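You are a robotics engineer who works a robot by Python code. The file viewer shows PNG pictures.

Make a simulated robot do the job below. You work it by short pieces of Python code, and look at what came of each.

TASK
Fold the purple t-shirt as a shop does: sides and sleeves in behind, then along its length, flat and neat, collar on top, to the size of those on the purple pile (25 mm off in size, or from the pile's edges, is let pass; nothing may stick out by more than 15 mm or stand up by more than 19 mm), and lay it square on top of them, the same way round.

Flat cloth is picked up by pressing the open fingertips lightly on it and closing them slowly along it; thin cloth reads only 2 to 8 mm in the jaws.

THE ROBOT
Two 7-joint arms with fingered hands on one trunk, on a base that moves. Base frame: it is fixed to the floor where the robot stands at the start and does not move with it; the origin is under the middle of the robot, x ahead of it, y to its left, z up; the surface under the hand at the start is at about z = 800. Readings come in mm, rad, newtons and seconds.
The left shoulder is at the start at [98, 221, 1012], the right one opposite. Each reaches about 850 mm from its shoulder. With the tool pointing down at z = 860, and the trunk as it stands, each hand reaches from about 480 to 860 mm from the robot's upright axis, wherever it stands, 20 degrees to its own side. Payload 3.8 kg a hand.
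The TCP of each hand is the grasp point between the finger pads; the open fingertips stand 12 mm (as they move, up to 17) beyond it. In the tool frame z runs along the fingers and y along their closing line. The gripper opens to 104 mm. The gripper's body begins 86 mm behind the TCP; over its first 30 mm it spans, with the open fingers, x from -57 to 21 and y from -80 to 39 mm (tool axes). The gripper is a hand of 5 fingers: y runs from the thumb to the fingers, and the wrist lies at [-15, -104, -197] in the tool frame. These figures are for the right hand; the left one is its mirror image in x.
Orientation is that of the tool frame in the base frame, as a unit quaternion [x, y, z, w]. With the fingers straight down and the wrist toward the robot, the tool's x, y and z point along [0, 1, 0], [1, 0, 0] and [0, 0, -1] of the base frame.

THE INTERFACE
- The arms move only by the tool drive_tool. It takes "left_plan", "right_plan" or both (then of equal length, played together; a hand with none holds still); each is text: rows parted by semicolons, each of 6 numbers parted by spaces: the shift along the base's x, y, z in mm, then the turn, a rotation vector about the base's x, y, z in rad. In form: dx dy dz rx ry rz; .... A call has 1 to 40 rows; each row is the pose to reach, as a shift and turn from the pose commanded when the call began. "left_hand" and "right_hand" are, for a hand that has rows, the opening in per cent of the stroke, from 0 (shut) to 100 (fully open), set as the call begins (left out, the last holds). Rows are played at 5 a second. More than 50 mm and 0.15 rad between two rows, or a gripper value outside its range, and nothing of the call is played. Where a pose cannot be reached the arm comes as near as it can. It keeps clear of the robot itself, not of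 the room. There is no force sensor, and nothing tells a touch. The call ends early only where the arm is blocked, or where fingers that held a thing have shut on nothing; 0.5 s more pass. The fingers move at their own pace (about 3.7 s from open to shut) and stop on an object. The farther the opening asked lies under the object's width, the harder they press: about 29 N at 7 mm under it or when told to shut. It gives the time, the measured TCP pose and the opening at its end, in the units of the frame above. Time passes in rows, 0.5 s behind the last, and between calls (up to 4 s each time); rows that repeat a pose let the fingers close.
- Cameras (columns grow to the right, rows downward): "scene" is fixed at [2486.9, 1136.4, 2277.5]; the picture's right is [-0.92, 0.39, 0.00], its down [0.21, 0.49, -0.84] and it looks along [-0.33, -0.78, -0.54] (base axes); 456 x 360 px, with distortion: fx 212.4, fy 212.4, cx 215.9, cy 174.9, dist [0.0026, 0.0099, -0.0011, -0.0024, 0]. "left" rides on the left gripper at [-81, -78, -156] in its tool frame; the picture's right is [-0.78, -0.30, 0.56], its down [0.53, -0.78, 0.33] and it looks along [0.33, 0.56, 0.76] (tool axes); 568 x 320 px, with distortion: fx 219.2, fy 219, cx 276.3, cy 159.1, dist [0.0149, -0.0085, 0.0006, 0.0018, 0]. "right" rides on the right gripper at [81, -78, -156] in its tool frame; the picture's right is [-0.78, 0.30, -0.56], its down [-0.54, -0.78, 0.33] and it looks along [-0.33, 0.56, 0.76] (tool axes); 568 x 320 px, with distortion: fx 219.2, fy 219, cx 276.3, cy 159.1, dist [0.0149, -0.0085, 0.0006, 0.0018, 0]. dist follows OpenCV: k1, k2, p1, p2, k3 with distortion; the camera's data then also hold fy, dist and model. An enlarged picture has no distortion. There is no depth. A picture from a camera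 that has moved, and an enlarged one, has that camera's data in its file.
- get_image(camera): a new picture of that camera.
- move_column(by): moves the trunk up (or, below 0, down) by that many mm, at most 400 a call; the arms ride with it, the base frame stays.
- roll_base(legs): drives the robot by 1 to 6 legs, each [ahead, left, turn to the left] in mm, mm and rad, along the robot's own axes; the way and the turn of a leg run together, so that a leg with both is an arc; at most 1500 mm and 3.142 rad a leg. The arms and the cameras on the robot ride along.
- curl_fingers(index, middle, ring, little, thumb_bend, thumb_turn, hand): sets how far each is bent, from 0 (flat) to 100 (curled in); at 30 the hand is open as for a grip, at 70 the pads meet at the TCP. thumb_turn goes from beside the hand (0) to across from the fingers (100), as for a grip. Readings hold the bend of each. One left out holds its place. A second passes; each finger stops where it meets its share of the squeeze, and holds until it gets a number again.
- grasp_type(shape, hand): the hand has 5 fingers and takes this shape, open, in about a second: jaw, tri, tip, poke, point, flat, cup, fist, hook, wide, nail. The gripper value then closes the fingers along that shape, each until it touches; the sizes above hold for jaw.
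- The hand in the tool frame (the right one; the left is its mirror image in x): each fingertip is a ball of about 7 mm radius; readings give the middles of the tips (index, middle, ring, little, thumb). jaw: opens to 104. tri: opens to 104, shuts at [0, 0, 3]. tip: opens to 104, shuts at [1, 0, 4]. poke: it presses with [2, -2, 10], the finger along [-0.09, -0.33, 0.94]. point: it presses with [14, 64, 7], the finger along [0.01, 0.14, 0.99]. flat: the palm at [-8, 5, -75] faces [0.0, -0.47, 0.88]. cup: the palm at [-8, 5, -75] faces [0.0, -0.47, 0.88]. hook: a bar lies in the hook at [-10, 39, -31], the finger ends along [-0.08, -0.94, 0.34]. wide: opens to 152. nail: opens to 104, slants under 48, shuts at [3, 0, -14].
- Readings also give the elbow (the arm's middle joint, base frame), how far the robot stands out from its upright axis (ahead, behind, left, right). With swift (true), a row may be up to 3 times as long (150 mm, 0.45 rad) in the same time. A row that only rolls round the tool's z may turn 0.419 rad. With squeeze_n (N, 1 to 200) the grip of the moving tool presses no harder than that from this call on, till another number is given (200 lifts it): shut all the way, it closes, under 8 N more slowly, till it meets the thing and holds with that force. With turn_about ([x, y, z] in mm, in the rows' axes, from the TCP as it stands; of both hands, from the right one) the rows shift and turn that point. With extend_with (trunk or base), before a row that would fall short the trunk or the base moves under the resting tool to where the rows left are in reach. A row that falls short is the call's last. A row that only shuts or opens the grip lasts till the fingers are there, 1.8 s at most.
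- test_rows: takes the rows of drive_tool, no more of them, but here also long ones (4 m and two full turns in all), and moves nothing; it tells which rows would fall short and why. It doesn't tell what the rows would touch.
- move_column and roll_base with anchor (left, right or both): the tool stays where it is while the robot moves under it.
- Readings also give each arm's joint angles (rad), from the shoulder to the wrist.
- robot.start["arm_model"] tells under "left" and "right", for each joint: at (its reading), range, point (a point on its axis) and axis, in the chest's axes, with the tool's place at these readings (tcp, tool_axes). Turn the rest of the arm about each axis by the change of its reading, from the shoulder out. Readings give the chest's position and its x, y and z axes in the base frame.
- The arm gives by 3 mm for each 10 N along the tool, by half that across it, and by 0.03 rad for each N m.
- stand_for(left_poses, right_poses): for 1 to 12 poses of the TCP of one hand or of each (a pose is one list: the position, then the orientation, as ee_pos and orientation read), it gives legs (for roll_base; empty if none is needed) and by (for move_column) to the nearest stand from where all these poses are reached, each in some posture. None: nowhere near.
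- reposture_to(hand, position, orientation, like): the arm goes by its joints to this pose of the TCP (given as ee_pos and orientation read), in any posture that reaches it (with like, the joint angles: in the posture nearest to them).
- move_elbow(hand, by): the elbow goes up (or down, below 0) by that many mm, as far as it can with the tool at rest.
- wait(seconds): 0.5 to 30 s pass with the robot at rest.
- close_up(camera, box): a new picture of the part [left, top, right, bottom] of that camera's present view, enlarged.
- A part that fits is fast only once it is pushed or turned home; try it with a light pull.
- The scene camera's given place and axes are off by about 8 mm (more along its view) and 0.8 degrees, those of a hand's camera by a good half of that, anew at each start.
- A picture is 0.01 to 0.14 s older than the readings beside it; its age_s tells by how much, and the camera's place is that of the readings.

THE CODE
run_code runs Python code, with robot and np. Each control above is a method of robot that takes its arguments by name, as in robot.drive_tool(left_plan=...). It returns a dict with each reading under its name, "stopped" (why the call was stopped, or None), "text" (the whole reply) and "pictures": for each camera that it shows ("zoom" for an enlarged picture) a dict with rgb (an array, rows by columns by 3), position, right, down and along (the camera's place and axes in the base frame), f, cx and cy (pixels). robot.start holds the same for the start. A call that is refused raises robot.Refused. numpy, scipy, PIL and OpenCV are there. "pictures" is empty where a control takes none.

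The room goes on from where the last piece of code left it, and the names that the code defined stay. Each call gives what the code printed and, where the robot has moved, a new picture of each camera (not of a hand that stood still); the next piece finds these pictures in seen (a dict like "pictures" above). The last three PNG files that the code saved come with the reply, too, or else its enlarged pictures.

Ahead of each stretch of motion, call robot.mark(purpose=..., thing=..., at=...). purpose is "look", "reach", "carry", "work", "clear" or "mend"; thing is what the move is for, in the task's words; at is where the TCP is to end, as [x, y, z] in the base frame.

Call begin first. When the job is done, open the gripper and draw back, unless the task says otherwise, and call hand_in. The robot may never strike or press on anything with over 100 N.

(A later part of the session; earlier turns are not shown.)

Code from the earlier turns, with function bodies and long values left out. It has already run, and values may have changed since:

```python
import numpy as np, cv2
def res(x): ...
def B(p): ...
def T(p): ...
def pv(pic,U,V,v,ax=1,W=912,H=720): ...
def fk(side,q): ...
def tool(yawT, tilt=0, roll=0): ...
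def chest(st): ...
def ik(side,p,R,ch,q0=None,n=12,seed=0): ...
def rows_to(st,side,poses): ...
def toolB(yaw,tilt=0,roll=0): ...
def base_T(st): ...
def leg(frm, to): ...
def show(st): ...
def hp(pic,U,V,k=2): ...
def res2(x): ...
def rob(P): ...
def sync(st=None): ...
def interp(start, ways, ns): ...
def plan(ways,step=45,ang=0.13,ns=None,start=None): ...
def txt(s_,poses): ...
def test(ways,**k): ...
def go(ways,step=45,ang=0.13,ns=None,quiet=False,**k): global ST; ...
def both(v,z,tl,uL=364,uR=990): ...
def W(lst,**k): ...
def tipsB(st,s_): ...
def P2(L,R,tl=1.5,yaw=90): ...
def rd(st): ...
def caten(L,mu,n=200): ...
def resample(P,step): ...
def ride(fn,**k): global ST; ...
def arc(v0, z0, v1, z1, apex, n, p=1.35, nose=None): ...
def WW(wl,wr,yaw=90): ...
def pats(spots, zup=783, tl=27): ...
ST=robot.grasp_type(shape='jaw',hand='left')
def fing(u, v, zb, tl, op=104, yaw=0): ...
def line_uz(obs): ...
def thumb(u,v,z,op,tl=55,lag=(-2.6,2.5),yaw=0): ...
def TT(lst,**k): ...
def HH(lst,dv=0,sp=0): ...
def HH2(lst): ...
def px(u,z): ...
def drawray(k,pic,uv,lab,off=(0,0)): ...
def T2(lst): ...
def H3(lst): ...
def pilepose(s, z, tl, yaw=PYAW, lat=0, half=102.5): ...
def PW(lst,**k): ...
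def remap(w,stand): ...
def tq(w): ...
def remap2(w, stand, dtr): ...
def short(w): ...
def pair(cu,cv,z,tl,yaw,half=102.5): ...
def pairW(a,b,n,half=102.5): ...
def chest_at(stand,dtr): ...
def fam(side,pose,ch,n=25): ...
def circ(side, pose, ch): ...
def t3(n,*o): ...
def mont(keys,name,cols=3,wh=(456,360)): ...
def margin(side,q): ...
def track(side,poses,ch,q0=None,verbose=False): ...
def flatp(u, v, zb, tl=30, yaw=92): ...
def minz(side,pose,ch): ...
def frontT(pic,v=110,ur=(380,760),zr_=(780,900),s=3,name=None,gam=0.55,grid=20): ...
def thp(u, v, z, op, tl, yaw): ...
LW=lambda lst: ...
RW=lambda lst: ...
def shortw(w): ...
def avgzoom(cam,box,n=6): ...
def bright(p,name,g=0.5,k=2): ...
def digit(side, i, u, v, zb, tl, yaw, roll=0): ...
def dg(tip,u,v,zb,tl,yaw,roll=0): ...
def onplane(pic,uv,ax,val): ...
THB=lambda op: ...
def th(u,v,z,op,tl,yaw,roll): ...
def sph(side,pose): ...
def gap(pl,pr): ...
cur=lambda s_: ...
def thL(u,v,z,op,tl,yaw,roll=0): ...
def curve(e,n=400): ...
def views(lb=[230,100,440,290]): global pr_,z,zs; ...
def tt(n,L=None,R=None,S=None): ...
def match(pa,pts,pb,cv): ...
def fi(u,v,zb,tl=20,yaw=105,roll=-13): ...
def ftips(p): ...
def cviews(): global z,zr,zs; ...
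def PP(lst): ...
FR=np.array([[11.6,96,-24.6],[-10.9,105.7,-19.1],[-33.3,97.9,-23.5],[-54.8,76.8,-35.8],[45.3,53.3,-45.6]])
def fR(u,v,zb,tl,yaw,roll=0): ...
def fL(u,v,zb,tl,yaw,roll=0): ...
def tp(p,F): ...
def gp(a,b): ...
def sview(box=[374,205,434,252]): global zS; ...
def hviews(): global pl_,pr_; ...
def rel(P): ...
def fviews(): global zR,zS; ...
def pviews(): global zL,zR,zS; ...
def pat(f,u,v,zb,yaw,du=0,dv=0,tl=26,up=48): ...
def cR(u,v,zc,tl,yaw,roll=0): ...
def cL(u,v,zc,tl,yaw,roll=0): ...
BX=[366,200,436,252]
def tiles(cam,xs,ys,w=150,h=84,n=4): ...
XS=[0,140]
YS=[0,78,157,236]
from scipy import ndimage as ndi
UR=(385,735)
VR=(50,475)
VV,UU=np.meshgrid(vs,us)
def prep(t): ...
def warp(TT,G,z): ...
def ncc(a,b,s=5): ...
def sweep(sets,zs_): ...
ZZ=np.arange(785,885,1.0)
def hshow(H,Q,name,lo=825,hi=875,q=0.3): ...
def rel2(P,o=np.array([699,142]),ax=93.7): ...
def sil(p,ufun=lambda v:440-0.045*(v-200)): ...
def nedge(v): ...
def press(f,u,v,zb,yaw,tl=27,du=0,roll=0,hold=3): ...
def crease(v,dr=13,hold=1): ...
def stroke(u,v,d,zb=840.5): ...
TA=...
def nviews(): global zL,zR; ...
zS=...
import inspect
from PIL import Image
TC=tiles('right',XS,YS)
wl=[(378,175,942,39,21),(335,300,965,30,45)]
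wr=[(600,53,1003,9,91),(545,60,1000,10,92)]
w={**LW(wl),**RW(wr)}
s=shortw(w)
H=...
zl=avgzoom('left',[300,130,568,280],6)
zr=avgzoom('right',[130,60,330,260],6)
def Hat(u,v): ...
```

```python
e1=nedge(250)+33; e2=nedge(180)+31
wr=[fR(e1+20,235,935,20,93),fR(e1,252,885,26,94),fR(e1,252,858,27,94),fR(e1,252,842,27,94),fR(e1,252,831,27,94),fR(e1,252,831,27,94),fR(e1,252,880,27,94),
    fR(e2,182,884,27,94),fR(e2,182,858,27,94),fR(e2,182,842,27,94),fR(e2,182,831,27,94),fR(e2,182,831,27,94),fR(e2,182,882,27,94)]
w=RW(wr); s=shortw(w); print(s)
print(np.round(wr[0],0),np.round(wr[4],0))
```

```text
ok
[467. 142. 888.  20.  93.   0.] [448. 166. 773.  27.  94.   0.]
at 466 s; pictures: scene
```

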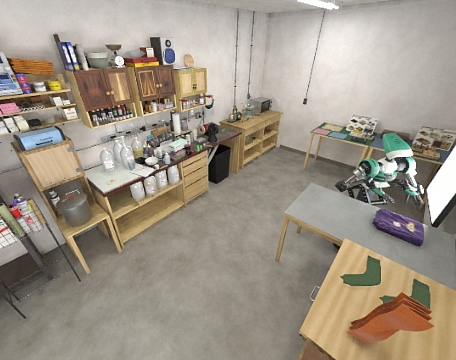

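```python
robot.mark(purpose='work',thing='purple t-shirt',at=B(np.array(wr[-1][:3])).tolist())
go(w,ns=[4,2,1,1,1,1,2,2,1,1,1,1,2],quiet=True)
rd(ST)
sview(BX); print(sil(zS))
zl=avgzoom('left',[300,60,568,280],6); bright(zl,'zl.png',1.0,k=2)
```

```text
left [333.8 299.3 966.9] lag [-1.2 -0.7  1.9] w 97.9 rot [-0.004  0.008 -0.001] tipz [ 985.7  985.5  989.6 1004.8  929.2] [31.0, 30.0, 30.0, 31.0, 34.0, 97.0]
right [450.1  95.6 824.4] lag [-0.5 -0.4  0.4] w 96.0 rot [ 0.002 -0.004 -0.008] tipz [883.8 882.6 883.7 884.6 885. ] [0.0, 0.0, 0.0, 0.0, 70.0, 0.0]
{120: 856, 140: 851, 160: 864, 180: 867, 200: 873, 220: 869, 240: 868, 260: 870, 280: 863, 300: 864, 320: 863, 340: 862, 360: 862, 380: 861, 400: 858, 420: 848, 440: 820}
at 471 s; pictures: scene, right, s.png, zl.png
```

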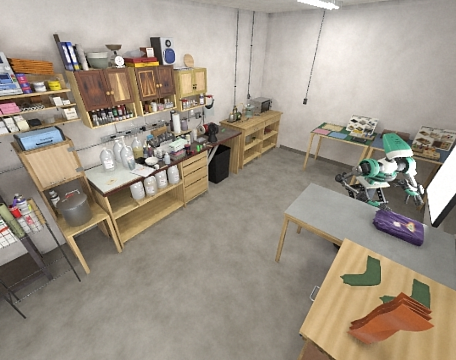

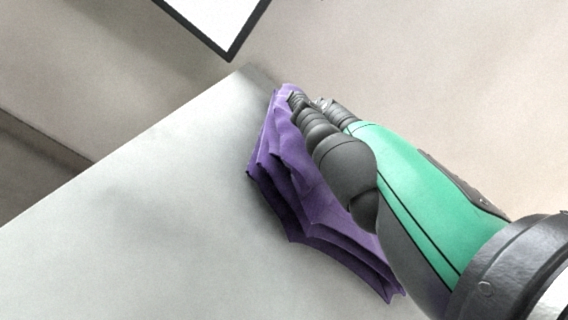

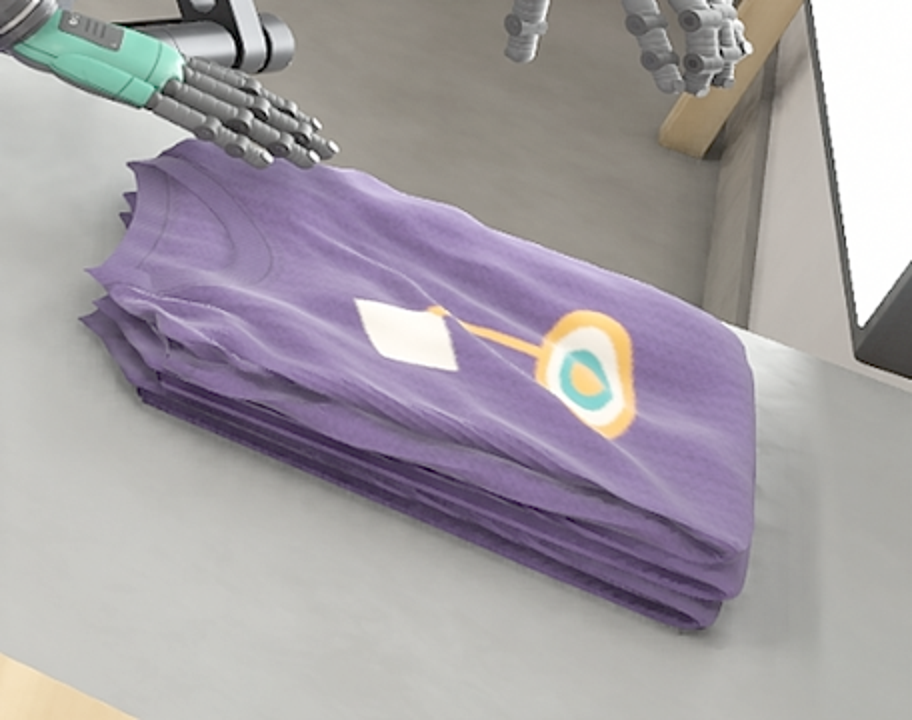

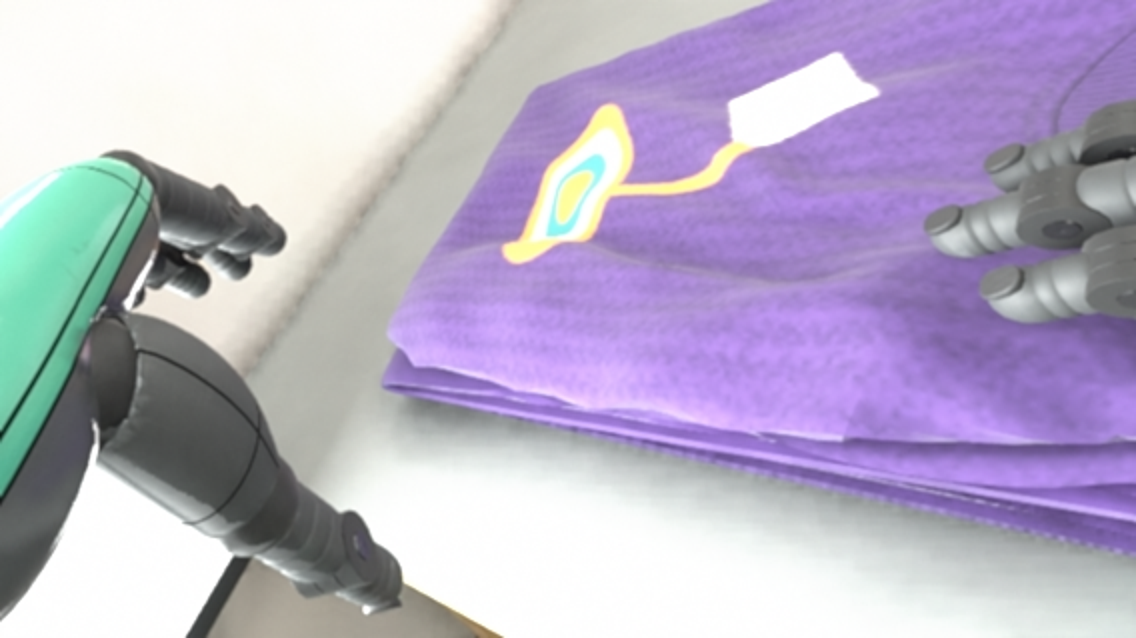

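```python
zr=avgzoom('right',[220,70,380,230],8); bright(zr,'zr.png',0.7,k=2)
zr2=avgzoom('right',[235,75,325,190],8); bright(zr2,'zr2.png',0.7,k=2)
print(T(zr['position']), zr['rgb'].shape, zr2['rgb'].shape)
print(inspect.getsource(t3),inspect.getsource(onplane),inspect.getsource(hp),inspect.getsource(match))
```

```text
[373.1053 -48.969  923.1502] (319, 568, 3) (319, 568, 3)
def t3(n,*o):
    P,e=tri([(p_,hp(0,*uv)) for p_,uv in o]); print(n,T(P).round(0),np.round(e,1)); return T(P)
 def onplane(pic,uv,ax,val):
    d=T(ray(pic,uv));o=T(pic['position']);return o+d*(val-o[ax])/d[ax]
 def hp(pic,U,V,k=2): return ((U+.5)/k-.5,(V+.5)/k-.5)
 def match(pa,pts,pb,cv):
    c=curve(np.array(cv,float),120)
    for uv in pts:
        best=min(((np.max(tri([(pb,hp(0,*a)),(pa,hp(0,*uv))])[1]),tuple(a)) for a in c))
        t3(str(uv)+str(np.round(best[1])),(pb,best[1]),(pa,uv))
at 474 s; pictures: zr.png, zr2.png
```

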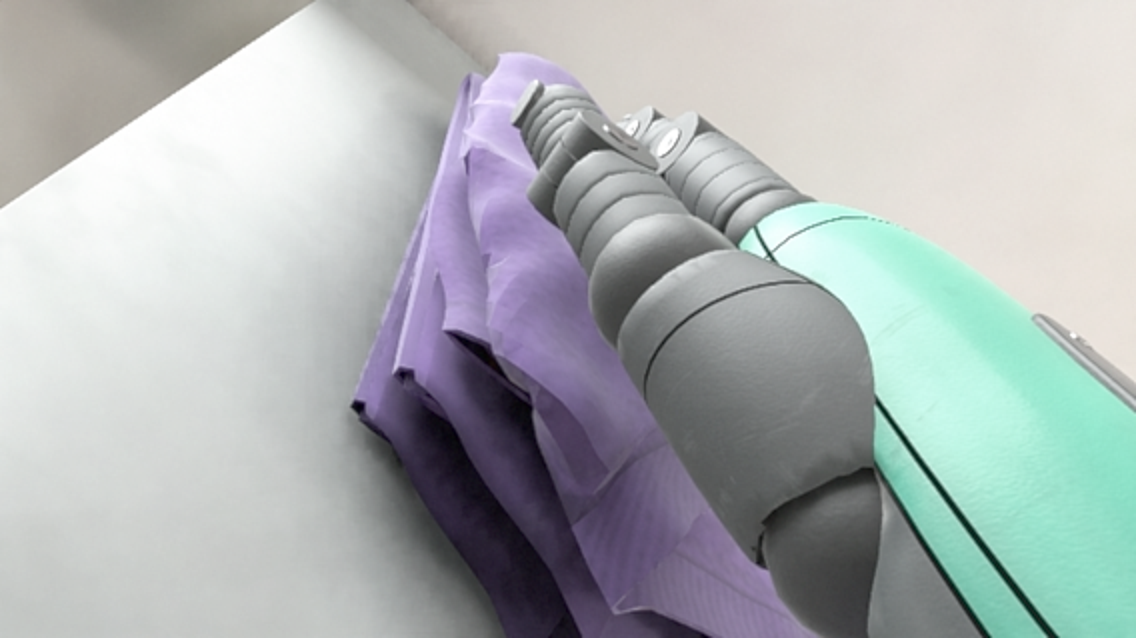

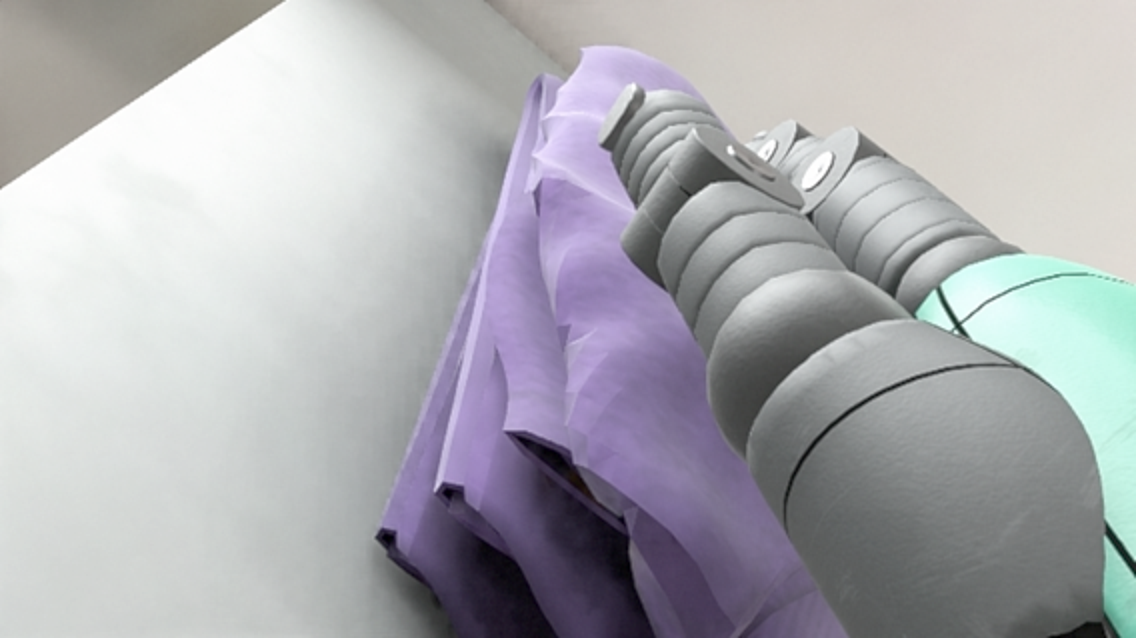

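```python
w=RW([(470,115,890,22,93),(545,150,985,10,92)]); s=shortw(w); print(s)
if s=='ok':
    robot.mark(purpose='clear',thing='purple t-shirt',at=B(np.array([600,50,1000])).tolist())
    go(w,ns=[2,3],quiet=True); rd(ST)
    TB=tiles('right',XS,YS)
    zB=robot.get_image(camera='right')['pictures']['right']; Image.fromarray(zB['rgb']).resize((1136,640),Image.LANCZOS).save('r.png')
    sview(BX); print(sil(zS))
```

```text
ok
left [334.1 299.8 966.8] lag [-0.9 -0.2  1.8] w 97.9 rot [-0.004  0.008 -0.001] tipz [ 985.6  985.4  989.5 1004.7  929.1] [31.0, 30.0, 30.0, 31.0, 34.0, 97.0]
right [545.1 149.7 984.8] lag [ 0.1 -0.3 -0.2] w 96.0 rot [-0.001 -0.006 -0.003] tipz [1018.7 1014.7 1018.5 1027.1 1033.9] [0.0, 0.0, 0.0, 0.0, 70.0, 0.0]
{120: 857, 140: 861, 160: 862, 180: 867, 200: 873, 220: 869, 240: 868, 260: 870, 280: 863, 300: 864, 320: 863, 340: 862, 360: 863, 380: 861, 400: 858, 420: 848, 440: 820}
at 478 s; pictures: scene, right, r.png, s.png
```

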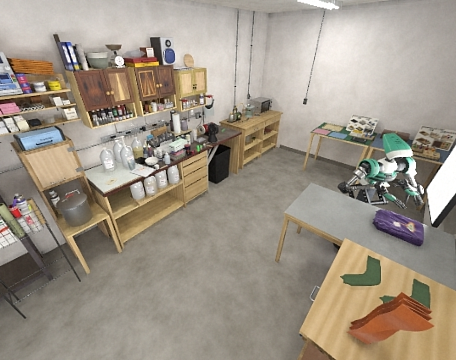

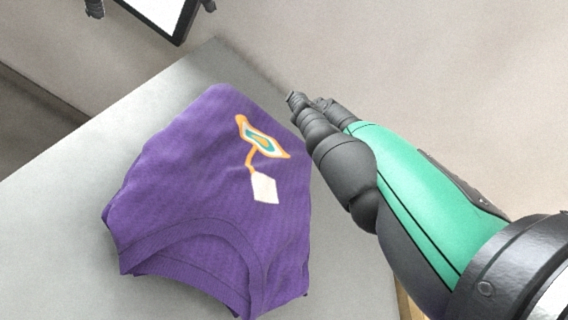

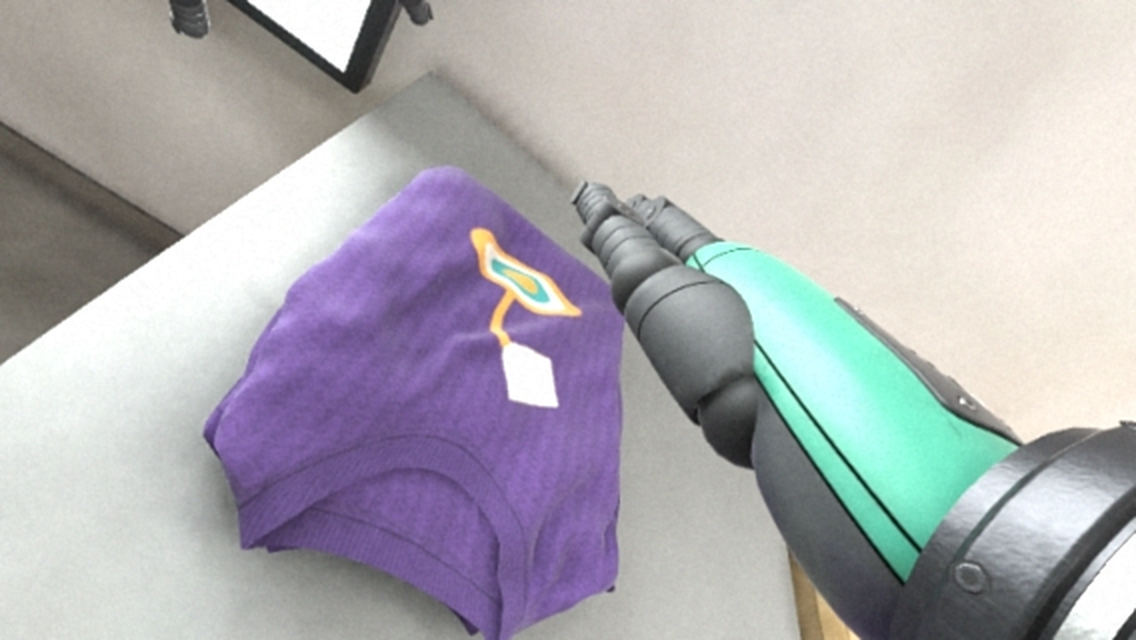

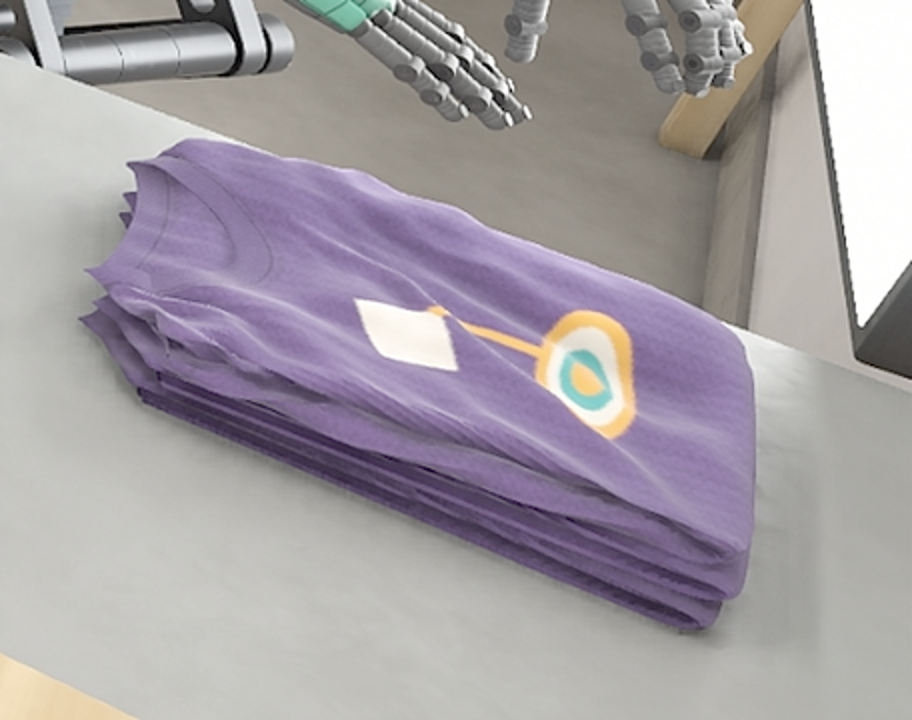

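```python
w=RW([(560,55,990,10,92)]); s=shortw(w); print(s)
if s=='ok':
    go(w,ns=[3],quiet=True); rd(ST)
    TC=tiles('right',XS,YS)
    C=sweep([TB,TC],ZZ); Cs=ndi.gaussian_filter(C,(0.7,2,2)); H=ZZ[Cs.argmax(0)]; Q=Cs.max(0); hshow(H,Q,'h.png')
    for u in range(640,405,-15): print(u,[int(Hat(u,v)) for v in range(400,110,-20)])
    print(Hat(410,80),Hat(390,150),Hat(550,60))
```

```text
ok
left [334.  299.2 967. ] lag [-1.  -0.8  2. ] w 97.9 rot [-0.004  0.008 -0.001] tipz [ 985.8  985.6  989.7 1004.9  929.3] [31.0, 30.0, 30.0, 31.0, 34.0, 97.0]
right [559.3  54.7 990.8] lag [-0.7 -0.3  0.8] w 96.0 rot [ 0.007 -0.007 -0.005] tipz [1025.4 1021.5 1025.3 1033.7 1040.2] [0.0, 0.0, 0.0, 0.0, 70.0, 0.0]
640 [818, 800, 790, 797, 808, 817, 826, 839, 845, 850, 855, 852, 854, 863, 826]
625 [790, 807, 828, 834, 823, 825, 829, 842, 844, 850, 854, 853, 850, 859, 828]
610 [823, 836, 842, 849, 847, 842, 830, 841, 843, 847, 864, 847, 842, 835, 828]
595 [835, 833, 838, 848, 847, 844, 834, 844, 845, 845, 845, 842, 838, 837, 830]
580 [838, 832, 836, 839, 842, 848, 847, 844, 849, 848, 845, 836, 834, 833, 829]
565 [837, 835, 836, 836, 838, 848, 850, 844, 845, 849, 844, 837, 834, 834, 831]
550 [833, 833, 836, 837, 839, 847, 848, 848, 847, 846, 844, 839, 835, 834, 832]
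535 [831, 830, 835, 839, 843, 849, 856, 848, 846, 845, 844, 840, 837, 836, 833]
520 [833, 830, 833, 836, 838, 844, 845, 847, 848, 848, 847, 842, 842, 839, 833]
505 [842, 843, 837, 837, 838, 839, 842, 844, 844, 845, 849, 850, 844, 846, 842]
490 [849, 850, 849, 848, 848, 839, 841, 841, 843, 846, 852, 854, 851, 848, 847]
475 [851, 852, 852, 850, 851, 852, 850, 848, 845, 858, 857, 857, 855, 850, 848]
460 [851, 853, 853, 853, 852, 851, 852, 852, 855, 860, 859, 858, 857, 851, 849]
445 [851, 852, 852, 853, 852, 852, 854, 856, 857, 858, 860, 858, 857, 851, 849]
430 [843, 848, 847, 850, 848, 851, 853, 855, 854, 854, 858, 855, 852, 849, 846]
415 [839, 843, 843, 839, 840, 842, 843, 850, 848, 850, 851, 849, 846, 836, 809]
786.0 789.0 788.0
at 481 s; pictures: scene, right, h.png
```

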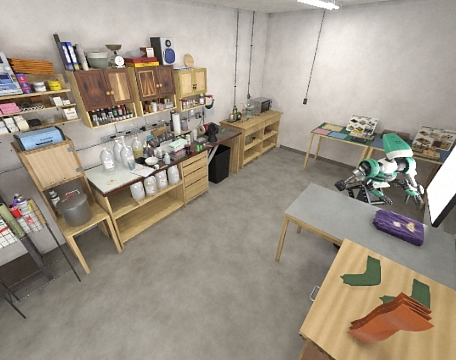

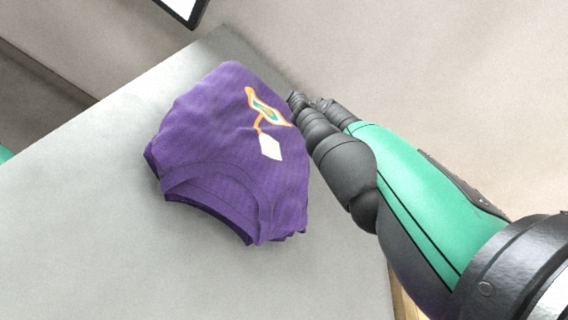

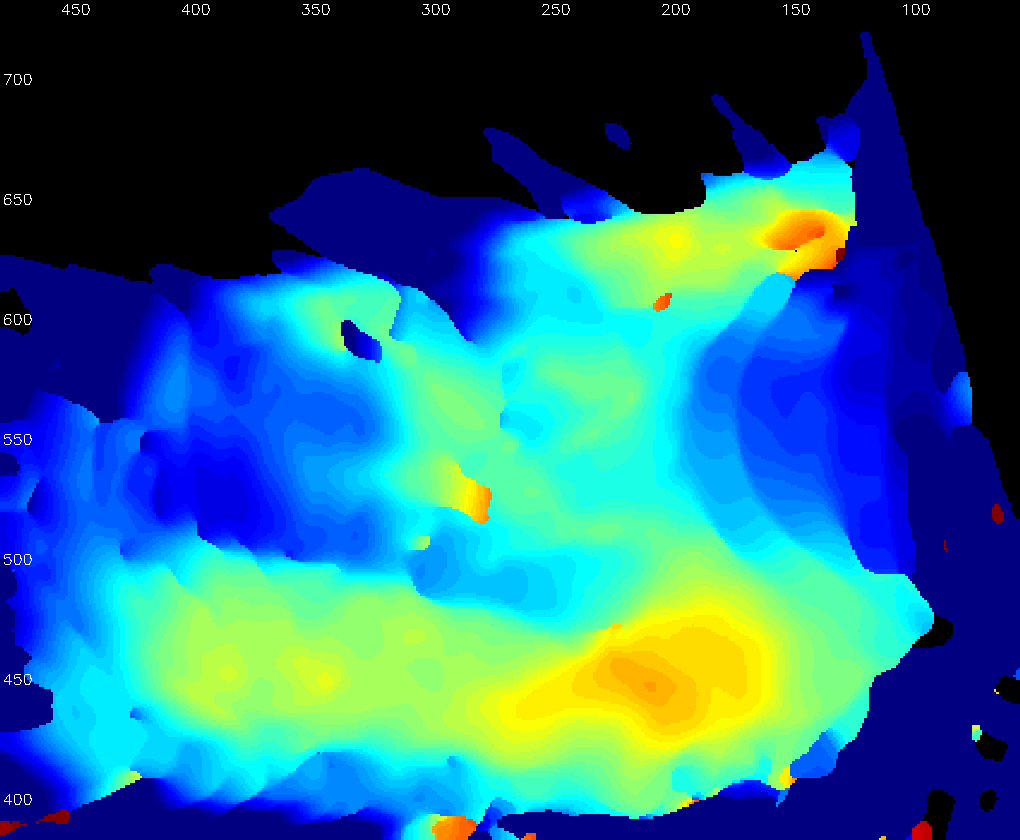

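```python
print(FR)
print(T(TB[0]['position']),T(TC[0]['position']))
def ortho(TT,z_,ur=(385,735),vr=(50,475),s=2.4):
    us=np.arange(ur[1],ur[0],-1/s); vs=np.arange(vr[1],vr[0],-1/s)
    V,U=np.meshgrid(vs,us); P=np.stack([U,V,np.full_like(U,z_)],-1).reshape(-1,3)
    Bm=np.array([B(np.eye(3)[i])-B(np.zeros(3)) for i in range(3)]); Pb=P@Bm+B(np.zeros(3))
    out=np.zeros(U.shape+(3,),np.uint8)
    for t in TT:
        d=Pb-np.array(t['position']); zc=d@np.array(t['along'])
        x=(d@np.array(t['right']))/zc*t['f']+t['cx']; y=(d@np.array(t['down']))/zc*t['f']+t['cy']
        x=x.reshape(U.shape).astype(np.float32); y=y.reshape(U.shape).astype(np.float32)
        h_,w_=t['rgb'].shape[:2]; m=(x>1)&(x<w_-2)&(y>1)&(y<h_-2)&(zc.reshape(U.shape)>0)
        im=cv2.remap(np.asarray(t['rgb']).astype(np.uint8),x,y,cv2.INTER_LINEAR); out[m]=im[m]
    out=(255*(out/255.)**0.7).astype(np.uint8)
    for u_ in range(400,ur[1],20):
        y=int((ur[1]-u_)*s); cv2.line(out,(0,y),(out.shape[1],y),(255,255,0),1) if u_%100==0 or u_<460 else None; cv2.putText(out,str(u_),(2,y),0,0.4,(255,0,0),1)
    for v_ in range(100,vr[1],50): cv2.putText(out,str(v_),(int((vr[1]-v_)*s),14),0,0.5,(255,0,0),1); cv2.line(out,(int((vr[1]-v_)*s),0),(int((vr[1]-v_)*s),out.shape[0]),(255,255,0),1)
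    return out
Image.fromarray(ortho(TB,846,(385,560),(60,470),2.7)).save('oB.png'); Image.fromarray(ortho(TC,846,(385,560),(60,470),2.7)).save('oC.png')
```

```text
[[ 11.6  96.  -24.6]
 [-10.9 105.7 -19.1]
 [-33.3  97.9 -23.5]
 [-54.8  76.8 -35.8]
 [ 45.3  53.3 -45.6]]
[ 462.057    43.057  1120.1918] [ 475.8732  -52.8522 1125.0858]
at 481 s; pictures: oB.png, oC.png
```

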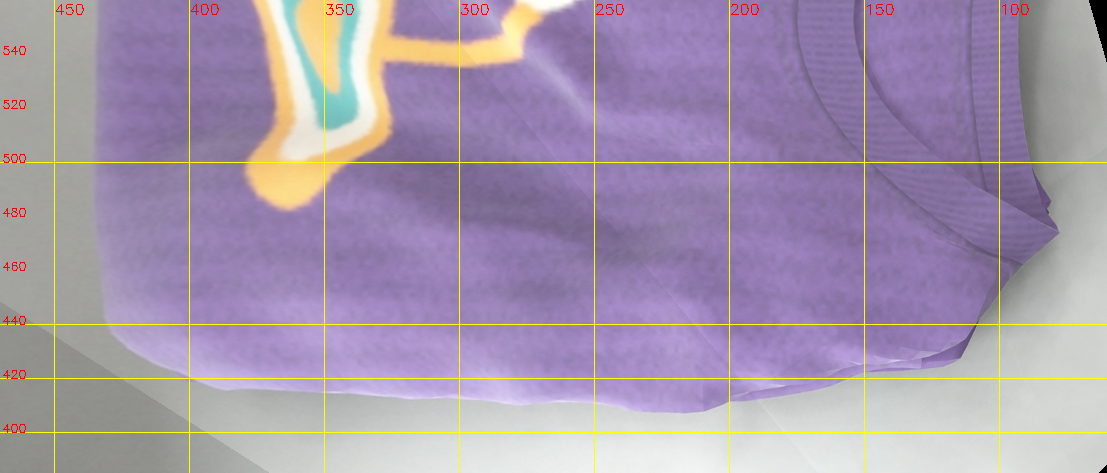

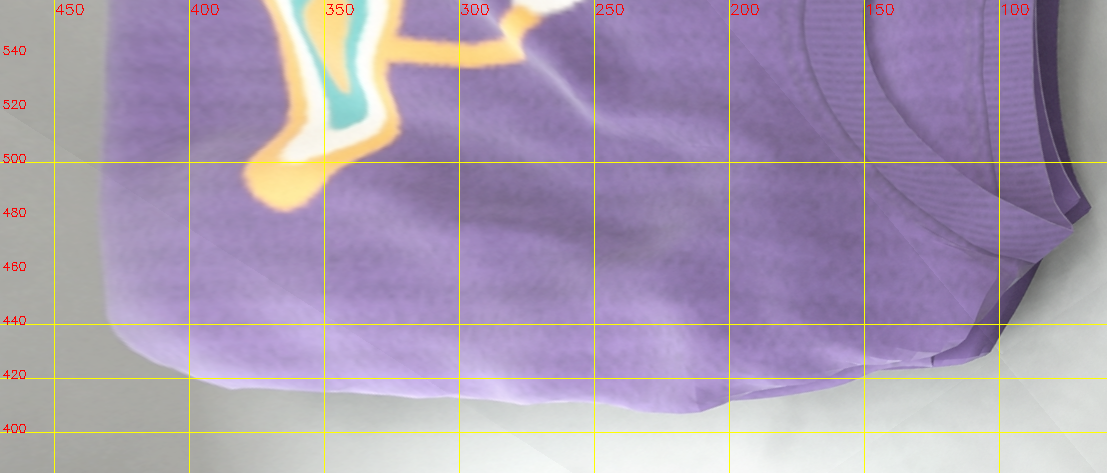

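```python
print('top slab edge')
for uv in [(437,490),(460,380),(484,270),(510,170),(533,85)]:
    print(uv,[onplane(zr2,hp(0,*uv),2,z)[:2].round(0).tolist() for z in (815,822,829)])
print('low slab edge')
for uv in [(377,538),(410,450),(450,340),(480,265)]:
    print(uv,[onplane(zr2,hp(0,*uv),2,z)[:2].round(0).tolist() for z in (797,804,811)])
print('lower half edge')
for uv in [(504,432),(505,385),(492,330),(492,280),(505,220),(525,180)]:
    print(uv,[onplane(zr2,hp(0,*uv),2,z)[:2].round(0).tolist() for z in (832,838,844)])
print('upper half edge')
for uv in [(568,425),(565,370),(553,310),(540,250),(528,188),(533,152),(542,118),(583,48)]:
    print(uv,[onplane(zr2,hp(0,*uv),2,z)[:2].round(0).tolist() for z in (840,846,852)])
```

```text
top slab edge
(437, 490) [[419.0, 135.0], [416.0, 123.0], [413.0, 112.0]]
(460, 380) [[417.0, 178.0], [414.0, 163.0], [411.0, 148.0]]
(484, 270) [[415.0, 237.0], [412.0, 219.0], [409.0, 200.0]]
(510, 170) [[413.0, 319.0], [410.0, 296.0], [408.0, 272.0]]
(533, 85) [[411.0, 427.0], [409.0, 397.0], [406.0, 366.0]]
low slab edge
(377, 538) [[418.0, 139.0], [415.0, 128.0], [413.0, 118.0]]
(410, 450) [[418.0, 173.0], [416.0, 161.0], [413.0, 148.0]]
(450, 340) [[419.0, 231.0], [416.0, 215.0], [414.0, 200.0]]
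(480, 265) [[420.0, 286.0], [417.0, 267.0], [415.0, 249.0]]
lower half edge
(504, 432) [[421.0, 136.0], [418.0, 124.0], [415.0, 112.0]]
(505, 385) [[419.0, 152.0], [416.0, 139.0], [413.0, 125.0]]
(492, 330) [[414.0, 169.0], [411.0, 155.0], [408.0, 140.0]]
(492, 280) [[411.0, 190.0], [408.0, 175.0], [406.0, 159.0]]
(505, 220) [[409.0, 227.0], [407.0, 209.0], [405.0, 191.0]]
(525, 180) [[412.0, 263.0], [409.0, 243.0], [406.0, 222.0]]
upper half edge
(568, 425) [[429.0, 137.0], [425.0, 123.0], [421.0, 110.0]]
(565, 370) [[427.0, 156.0], [423.0, 141.0], [419.0, 126.0]]
(553, 310) [[422.0, 177.0], [418.0, 161.0], [415.0, 145.0]]
(540, 250) [[416.0, 202.0], [413.0, 184.0], [410.0, 166.0]]
(528, 188) [[409.0, 232.0], [407.0, 212.0], [404.0, 192.0]]
(533, 152) [[408.0, 260.0], [406.0, 237.0], [403.0, 215.0]]
(542, 118) [[408.0, 294.0], [405.0, 269.0], [403.0, 244.0]]
(583, 48) [[416.0, 415.0], [413.0, 382.0], [410.0, 348.0]]
at 481 s; pictures: none, as the robot has not moved
```

```python
UU0,VV0=UU,VV
us=np.arange(660,320,-1.); vs=np.arange(470,20,-1.)
VV,UU=np.meshgrid(vs,us)
Z2=np.arange(772,810,1.)
C2=sweep([TB,TC],Z2); Cs2=ndi.gaussian_filter(C2,(0.7,7,7)); H2=Z2[Cs2.argmax(0)]; Q2=Cs2.max(0)
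UU,VV=UU0,VV0
for u in range(640,325,-20): print(u,[(int(H2[660-u,470-v]) if Q2[660-u,470-v]>0.45 else '   ') for v in range(450,25,-30)])
```

```text
640 ['   ', '   ', '   ', '   ', 800, 809, '   ', '   ', '   ', '   ', '   ', 809, '   ', '   ', '   ']
620 ['   ', '   ', '   ', '   ', '   ', 809, '   ', '   ', '   ', '   ', '   ', '   ', '   ', '   ', '   ']
600 ['   ', '   ', '   ', '   ', '   ', '   ', '   ', '   ', '   ', '   ', '   ', '   ', '   ', '   ', '   ']
580 ['   ', '   ', '   ', '   ', '   ', '   ', '   ', '   ', '   ', '   ', '   ', '   ', '   ', '   ', '   ']
560 ['   ', '   ', '   ', '   ', '   ', '   ', '   ', '   ', '   ', '   ', '   ', '   ', '   ', '   ', '   ']
540 ['   ', '   ', '   ', '   ', 809, '   ', '   ', '   ', '   ', '   ', '   ', '   ', '   ', '   ', '   ']
520 ['   ', '   ', '   ', '   ', '   ', '   ', '   ', '   ', '   ', '   ', '   ', '   ', 809, 789, '   ']
500 ['   ', '   ', '   ', '   ', '   ', '   ', '   ', '   ', '   ', '   ', '   ', '   ', 802, 790, '   ']
480 ['   ', '   ', '   ', '   ', '   ', '   ', '   ', '   ', '   ', '   ', '   ', '   ', '   ', 789, '   ']
460 ['   ', '   ', '   ', '   ', '   ', '   ', '   ', '   ', '   ', '   ', '   ', '   ', 787, '   ', '   ']
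440 ['   ', '   ', '   ', '   ', '   ', '   ', '   ', '   ', '   ', '   ', '   ', '   ', 787, '   ', '   ']
420 ['   ', 809, '   ', '   ', '   ', '   ', '   ', '   ', '   ', '   ', '   ', 809, 788, '   ', 789]
400 ['   ', 809, 809, 809, '   ', '   ', '   ', 809, 809, '   ', 789, 789, '   ', '   ', '   ']
380 [772, 782, 793, 801, 809, 797, 785, 784, 787, 786, 788, 787, '   ', '   ', '   ']
360 [802, 779, 786, 786, 783, 783, 786, 785, 786, 787, 788, '   ', '   ', '   ', '   ']
340 [776, 782, 784, 782, 786, 786, 788, 785, 785, 787, 791, 798, '   ', '   ', '   ']
at 481 s; pictures: none, as the robot has not moved
```

```python
print(T(TA[0]['position']))
C3=sweep([TA,TB],ZZ); Cs3=ndi.gaussian_filter(C3,(0.7,2,2)); H3=ZZ[Cs3.argmax(0)]; Q3=Cs3.max(0); hshow(H3,Q3,'h3.png',q=0.35)
for u in range(690,560,-10): print(u,[int(H3[735-u,475-v]) for v in range(300,100,-15)])
Cs4=ndi.gaussian_filter(C3,(0.7,6,6)); H4=ZZ[Cs4.argmax(0)];Q4=Cs4.max(0)
for u in range(730,390,-30): print(u,[(int(H4[735-u,475-v]),round(float(Q4[735-u,475-v]),1)) for v in (55,65,75,85,100)])
zr=avgzoom('right',[230,150,330,260],8); bright(zr,'zr.png',0.6,k=2)
z5=avgzoom('scene',[368,210,394,232],10); bright(z5,'s2.png',0.6,k=2)
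```

```text
[ 567.7469  155.7432 1145.482 ]
690 [785, 785, 787, 791, 796, 795, 795, 803, 793, 802, 785, 785, 785, 785]
680 [785, 790, 792, 796, 800, 802, 792, 805, 799, 801, 785, 785, 785, 785]
670 [785, 787, 789, 790, 800, 802, 793, 807, 835, 809, 785, 785, 785, 785]
660 [785, 789, 791, 789, 789, 788, 793, 797, 837, 848, 787, 785, 785, 785]
650 [823, 822, 827, 830, 829, 834, 837, 790, 833, 847, 791, 785, 785, 785]
640 [823, 826, 829, 829, 830, 833, 836, 837, 835, 847, 795, 785, 785, 785]
630 [826, 827, 829, 858, 785, 830, 785, 868, 834, 834, 795, 785, 785, 785]
620 [828, 827, 827, 868, 848, 826, 863, 866, 829, 867, 794, 785, 785, 785]
610 [859, 827, 828, 872, 852, 856, 861, 863, 865, 867, 837, 789, 785, 785]
600 [861, 852, 833, 844, 855, 856, 856, 855, 855, 830, 829, 803, 785, 785]
590 [876, 858, 857, 835, 857, 859, 809, 854, 829, 830, 827, 809, 785, 785]
580 [868, 860, 859, 832, 831, 811, 809, 856, 830, 827, 826, 810, 785, 785]
570 [785, 859, 860, 832, 830, 823, 820, 854, 832, 829, 827, 810, 785, 785]
730 [(785, 0.0), (785, 0.0), (785, 0.0), (785, 0.0), (785, 0.0)]
700 [(785, 0.0), (785, 0.0), (785, 0.0), (785, 0.0), (785, 0.0)]
670 [(785, 0.0), (785, 0.0), (785, 0.0), (785, 0.0), (785, 0.0)]
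640 [(785, 0.0), (785, 0.0), (785, 0.0), (785, 0.0), (785, 0.0)]
610 [(785, 0.0), (785, 0.0), (785, 0.0), (785, 0.0), (785, 0.0)]
580 [(785, 0.0), (785, 0.0), (785, 0.0), (785, 0.0), (785, 0.0)]
550 [(785, 0.0), (785, 0.0), (785, 0.0), (785, 0.0), (792, 0.0)]
520 [(785, 0.0), (785, 0.0), (785, 0.0), (785, 0.0), (792, 0.0)]
490 [(785, 0.0), (785, 0.0), (785, 0.0), (785, 0.0), (785, 0.0)]
460 [(785, 0.0), (785, 0.0), (785, 0.0), (785, 0.0), (785, 0.0)]
430 [(785, 0.0), (785, 0.0), (785, 0.0), (785, 0.0), (785, 0.0)]
400 [(785, 0.0), (785, 0.0), (785, 0.0), (785, 0.0), (785, 0.0)]
at 484 s; pictures: h3.png, zr.png, s2.png
```

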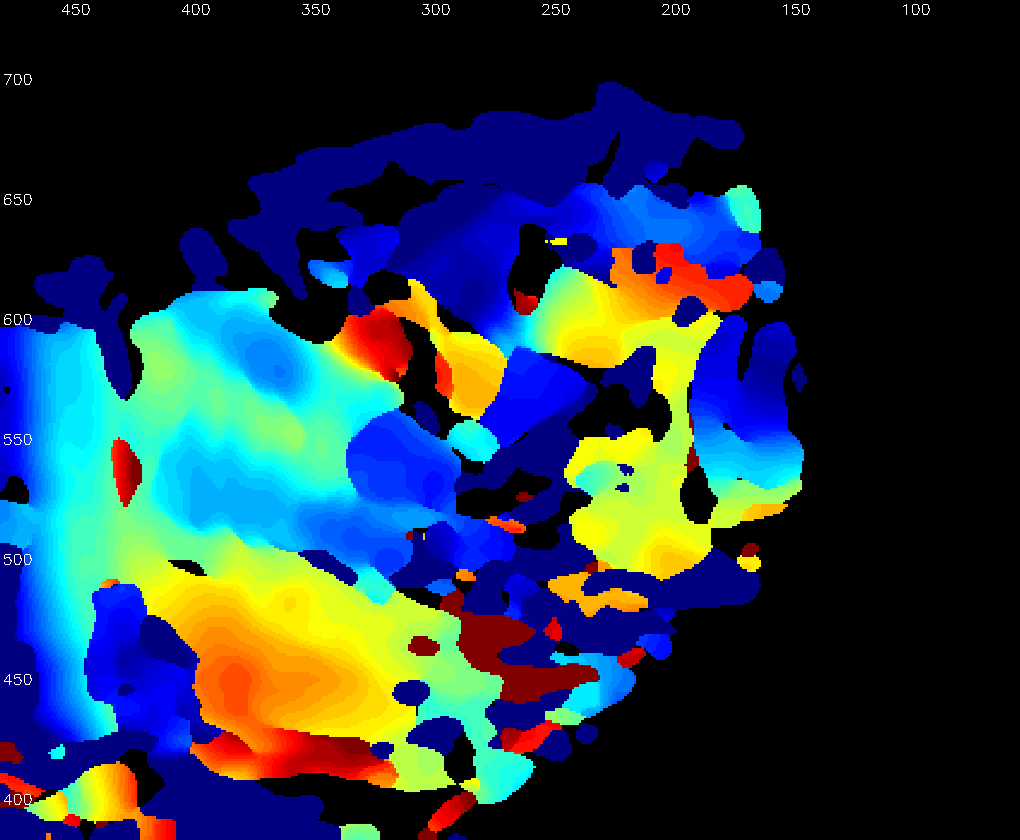

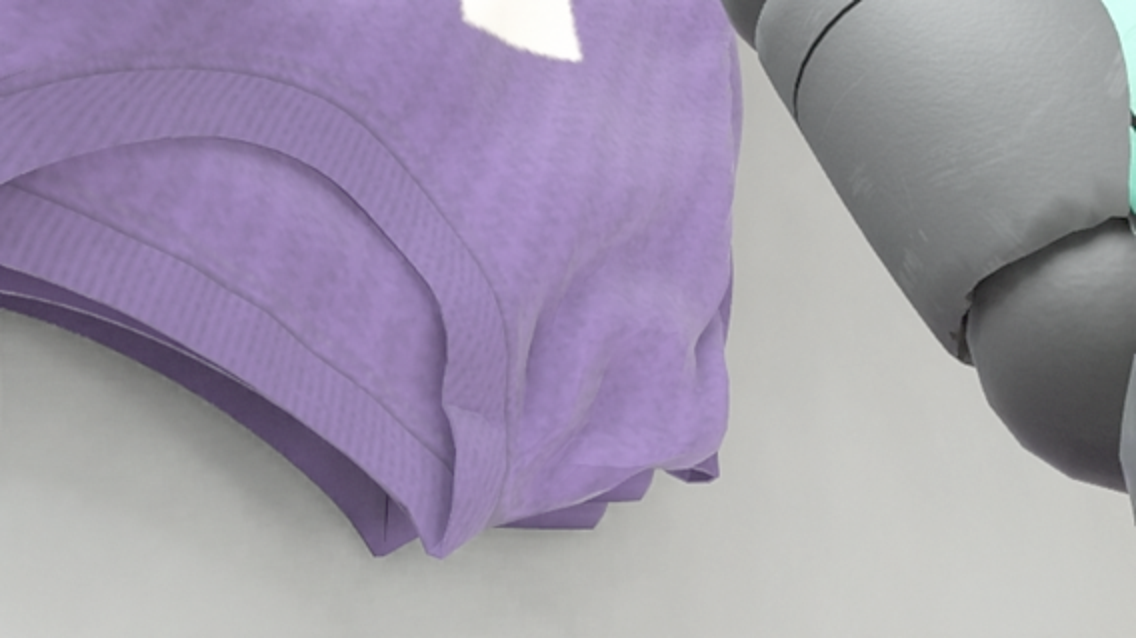

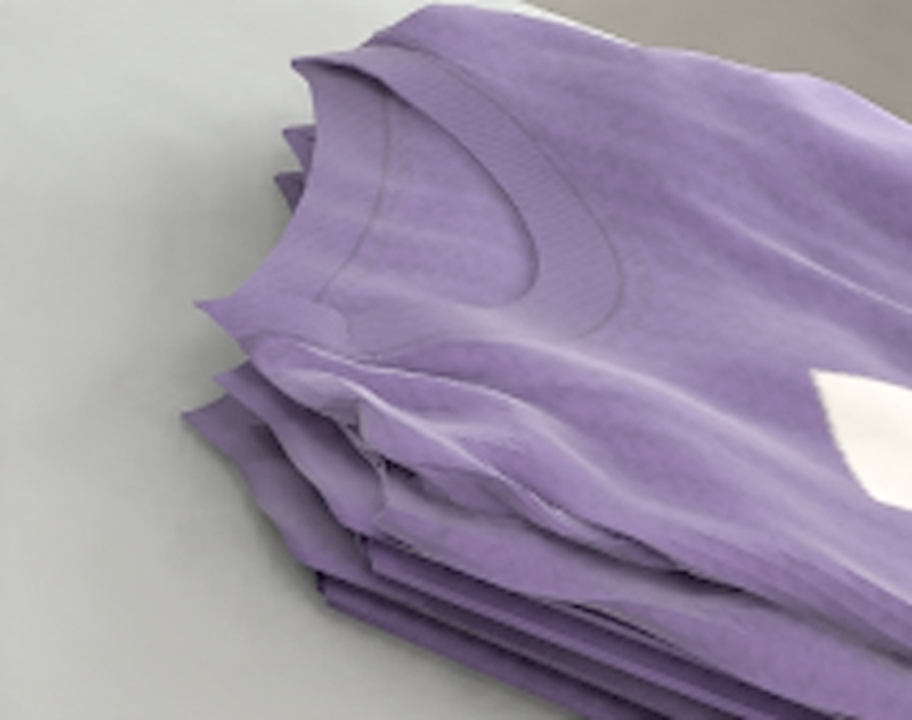

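```python
v0=245; e=nedge(v0)
wr=[fR(e+45,v0-10,935,20,93),fR(e+26,v0,885,26,95),fR(e+26,v0,858,26,95),fR(e+27,v0,846,26,95),fR(e+29,v0,836,26,95),fR(e+37,v0-2,836,26,95),fR(e+37,v0-2,874,26,95),
    fR(e+25,v0,874,27,96),fR(e+25,v0,848,27,96),fR(e+27,v0,830,27,96),fR(e+27,v0,830,27,96),fR(e+27,v0,884,27,96)]
w=RW(wr); s=shortw(w); print(s)
if s=='ok':
    robot.mark(purpose='work',thing='purple t-shirt',at=B(np.array(wr[-1][:3])).tolist())
    go(w,ns=[4,2,1,1,1,2,1,1,1,1,1,2],quiet=True)
    rd(ST)
    sview(BX); print(sil(zS))
    zr3=avgzoom('right',[235,75,325,190],8); bright(zr3,'zr2.png',0.7,k=2)
    zl=avgzoom('left',[300,60,568,280],6); bright(zl,'zl.png',1.0,k=2)
```

```text
ok
left [334.1 299.6 966.9] lag [-0.9 -0.4  1.9] w 97.9 rot [-0.004  0.008 -0.001] tipz [ 985.7  985.5  989.6 1004.8  929.2] [31.0, 30.0, 30.0, 31.0, 34.0, 97.0]
right [445.4 158.4 826.2] lag [-0.1 -0.4  0.2] w 0.0 rot [-0.004 -0.005 -0.007] tipz [885.6 884.9 884.8 886.3 886.6] [0.0, 0.0, 0.0, 1.0, 70.0, 0.0]
{120: 855, 140: 860, 160: 862, 180: 862, 200: 856, 220: 862, 240: 867, 260: 869, 280: 865, 300: 864, 320: 864, 340: 863, 360: 863, 380: 861, 400: 858, 420: 848, 440: 820}
at 490 s; pictures: scene, right, s.png, zr2.png, zl.png
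```

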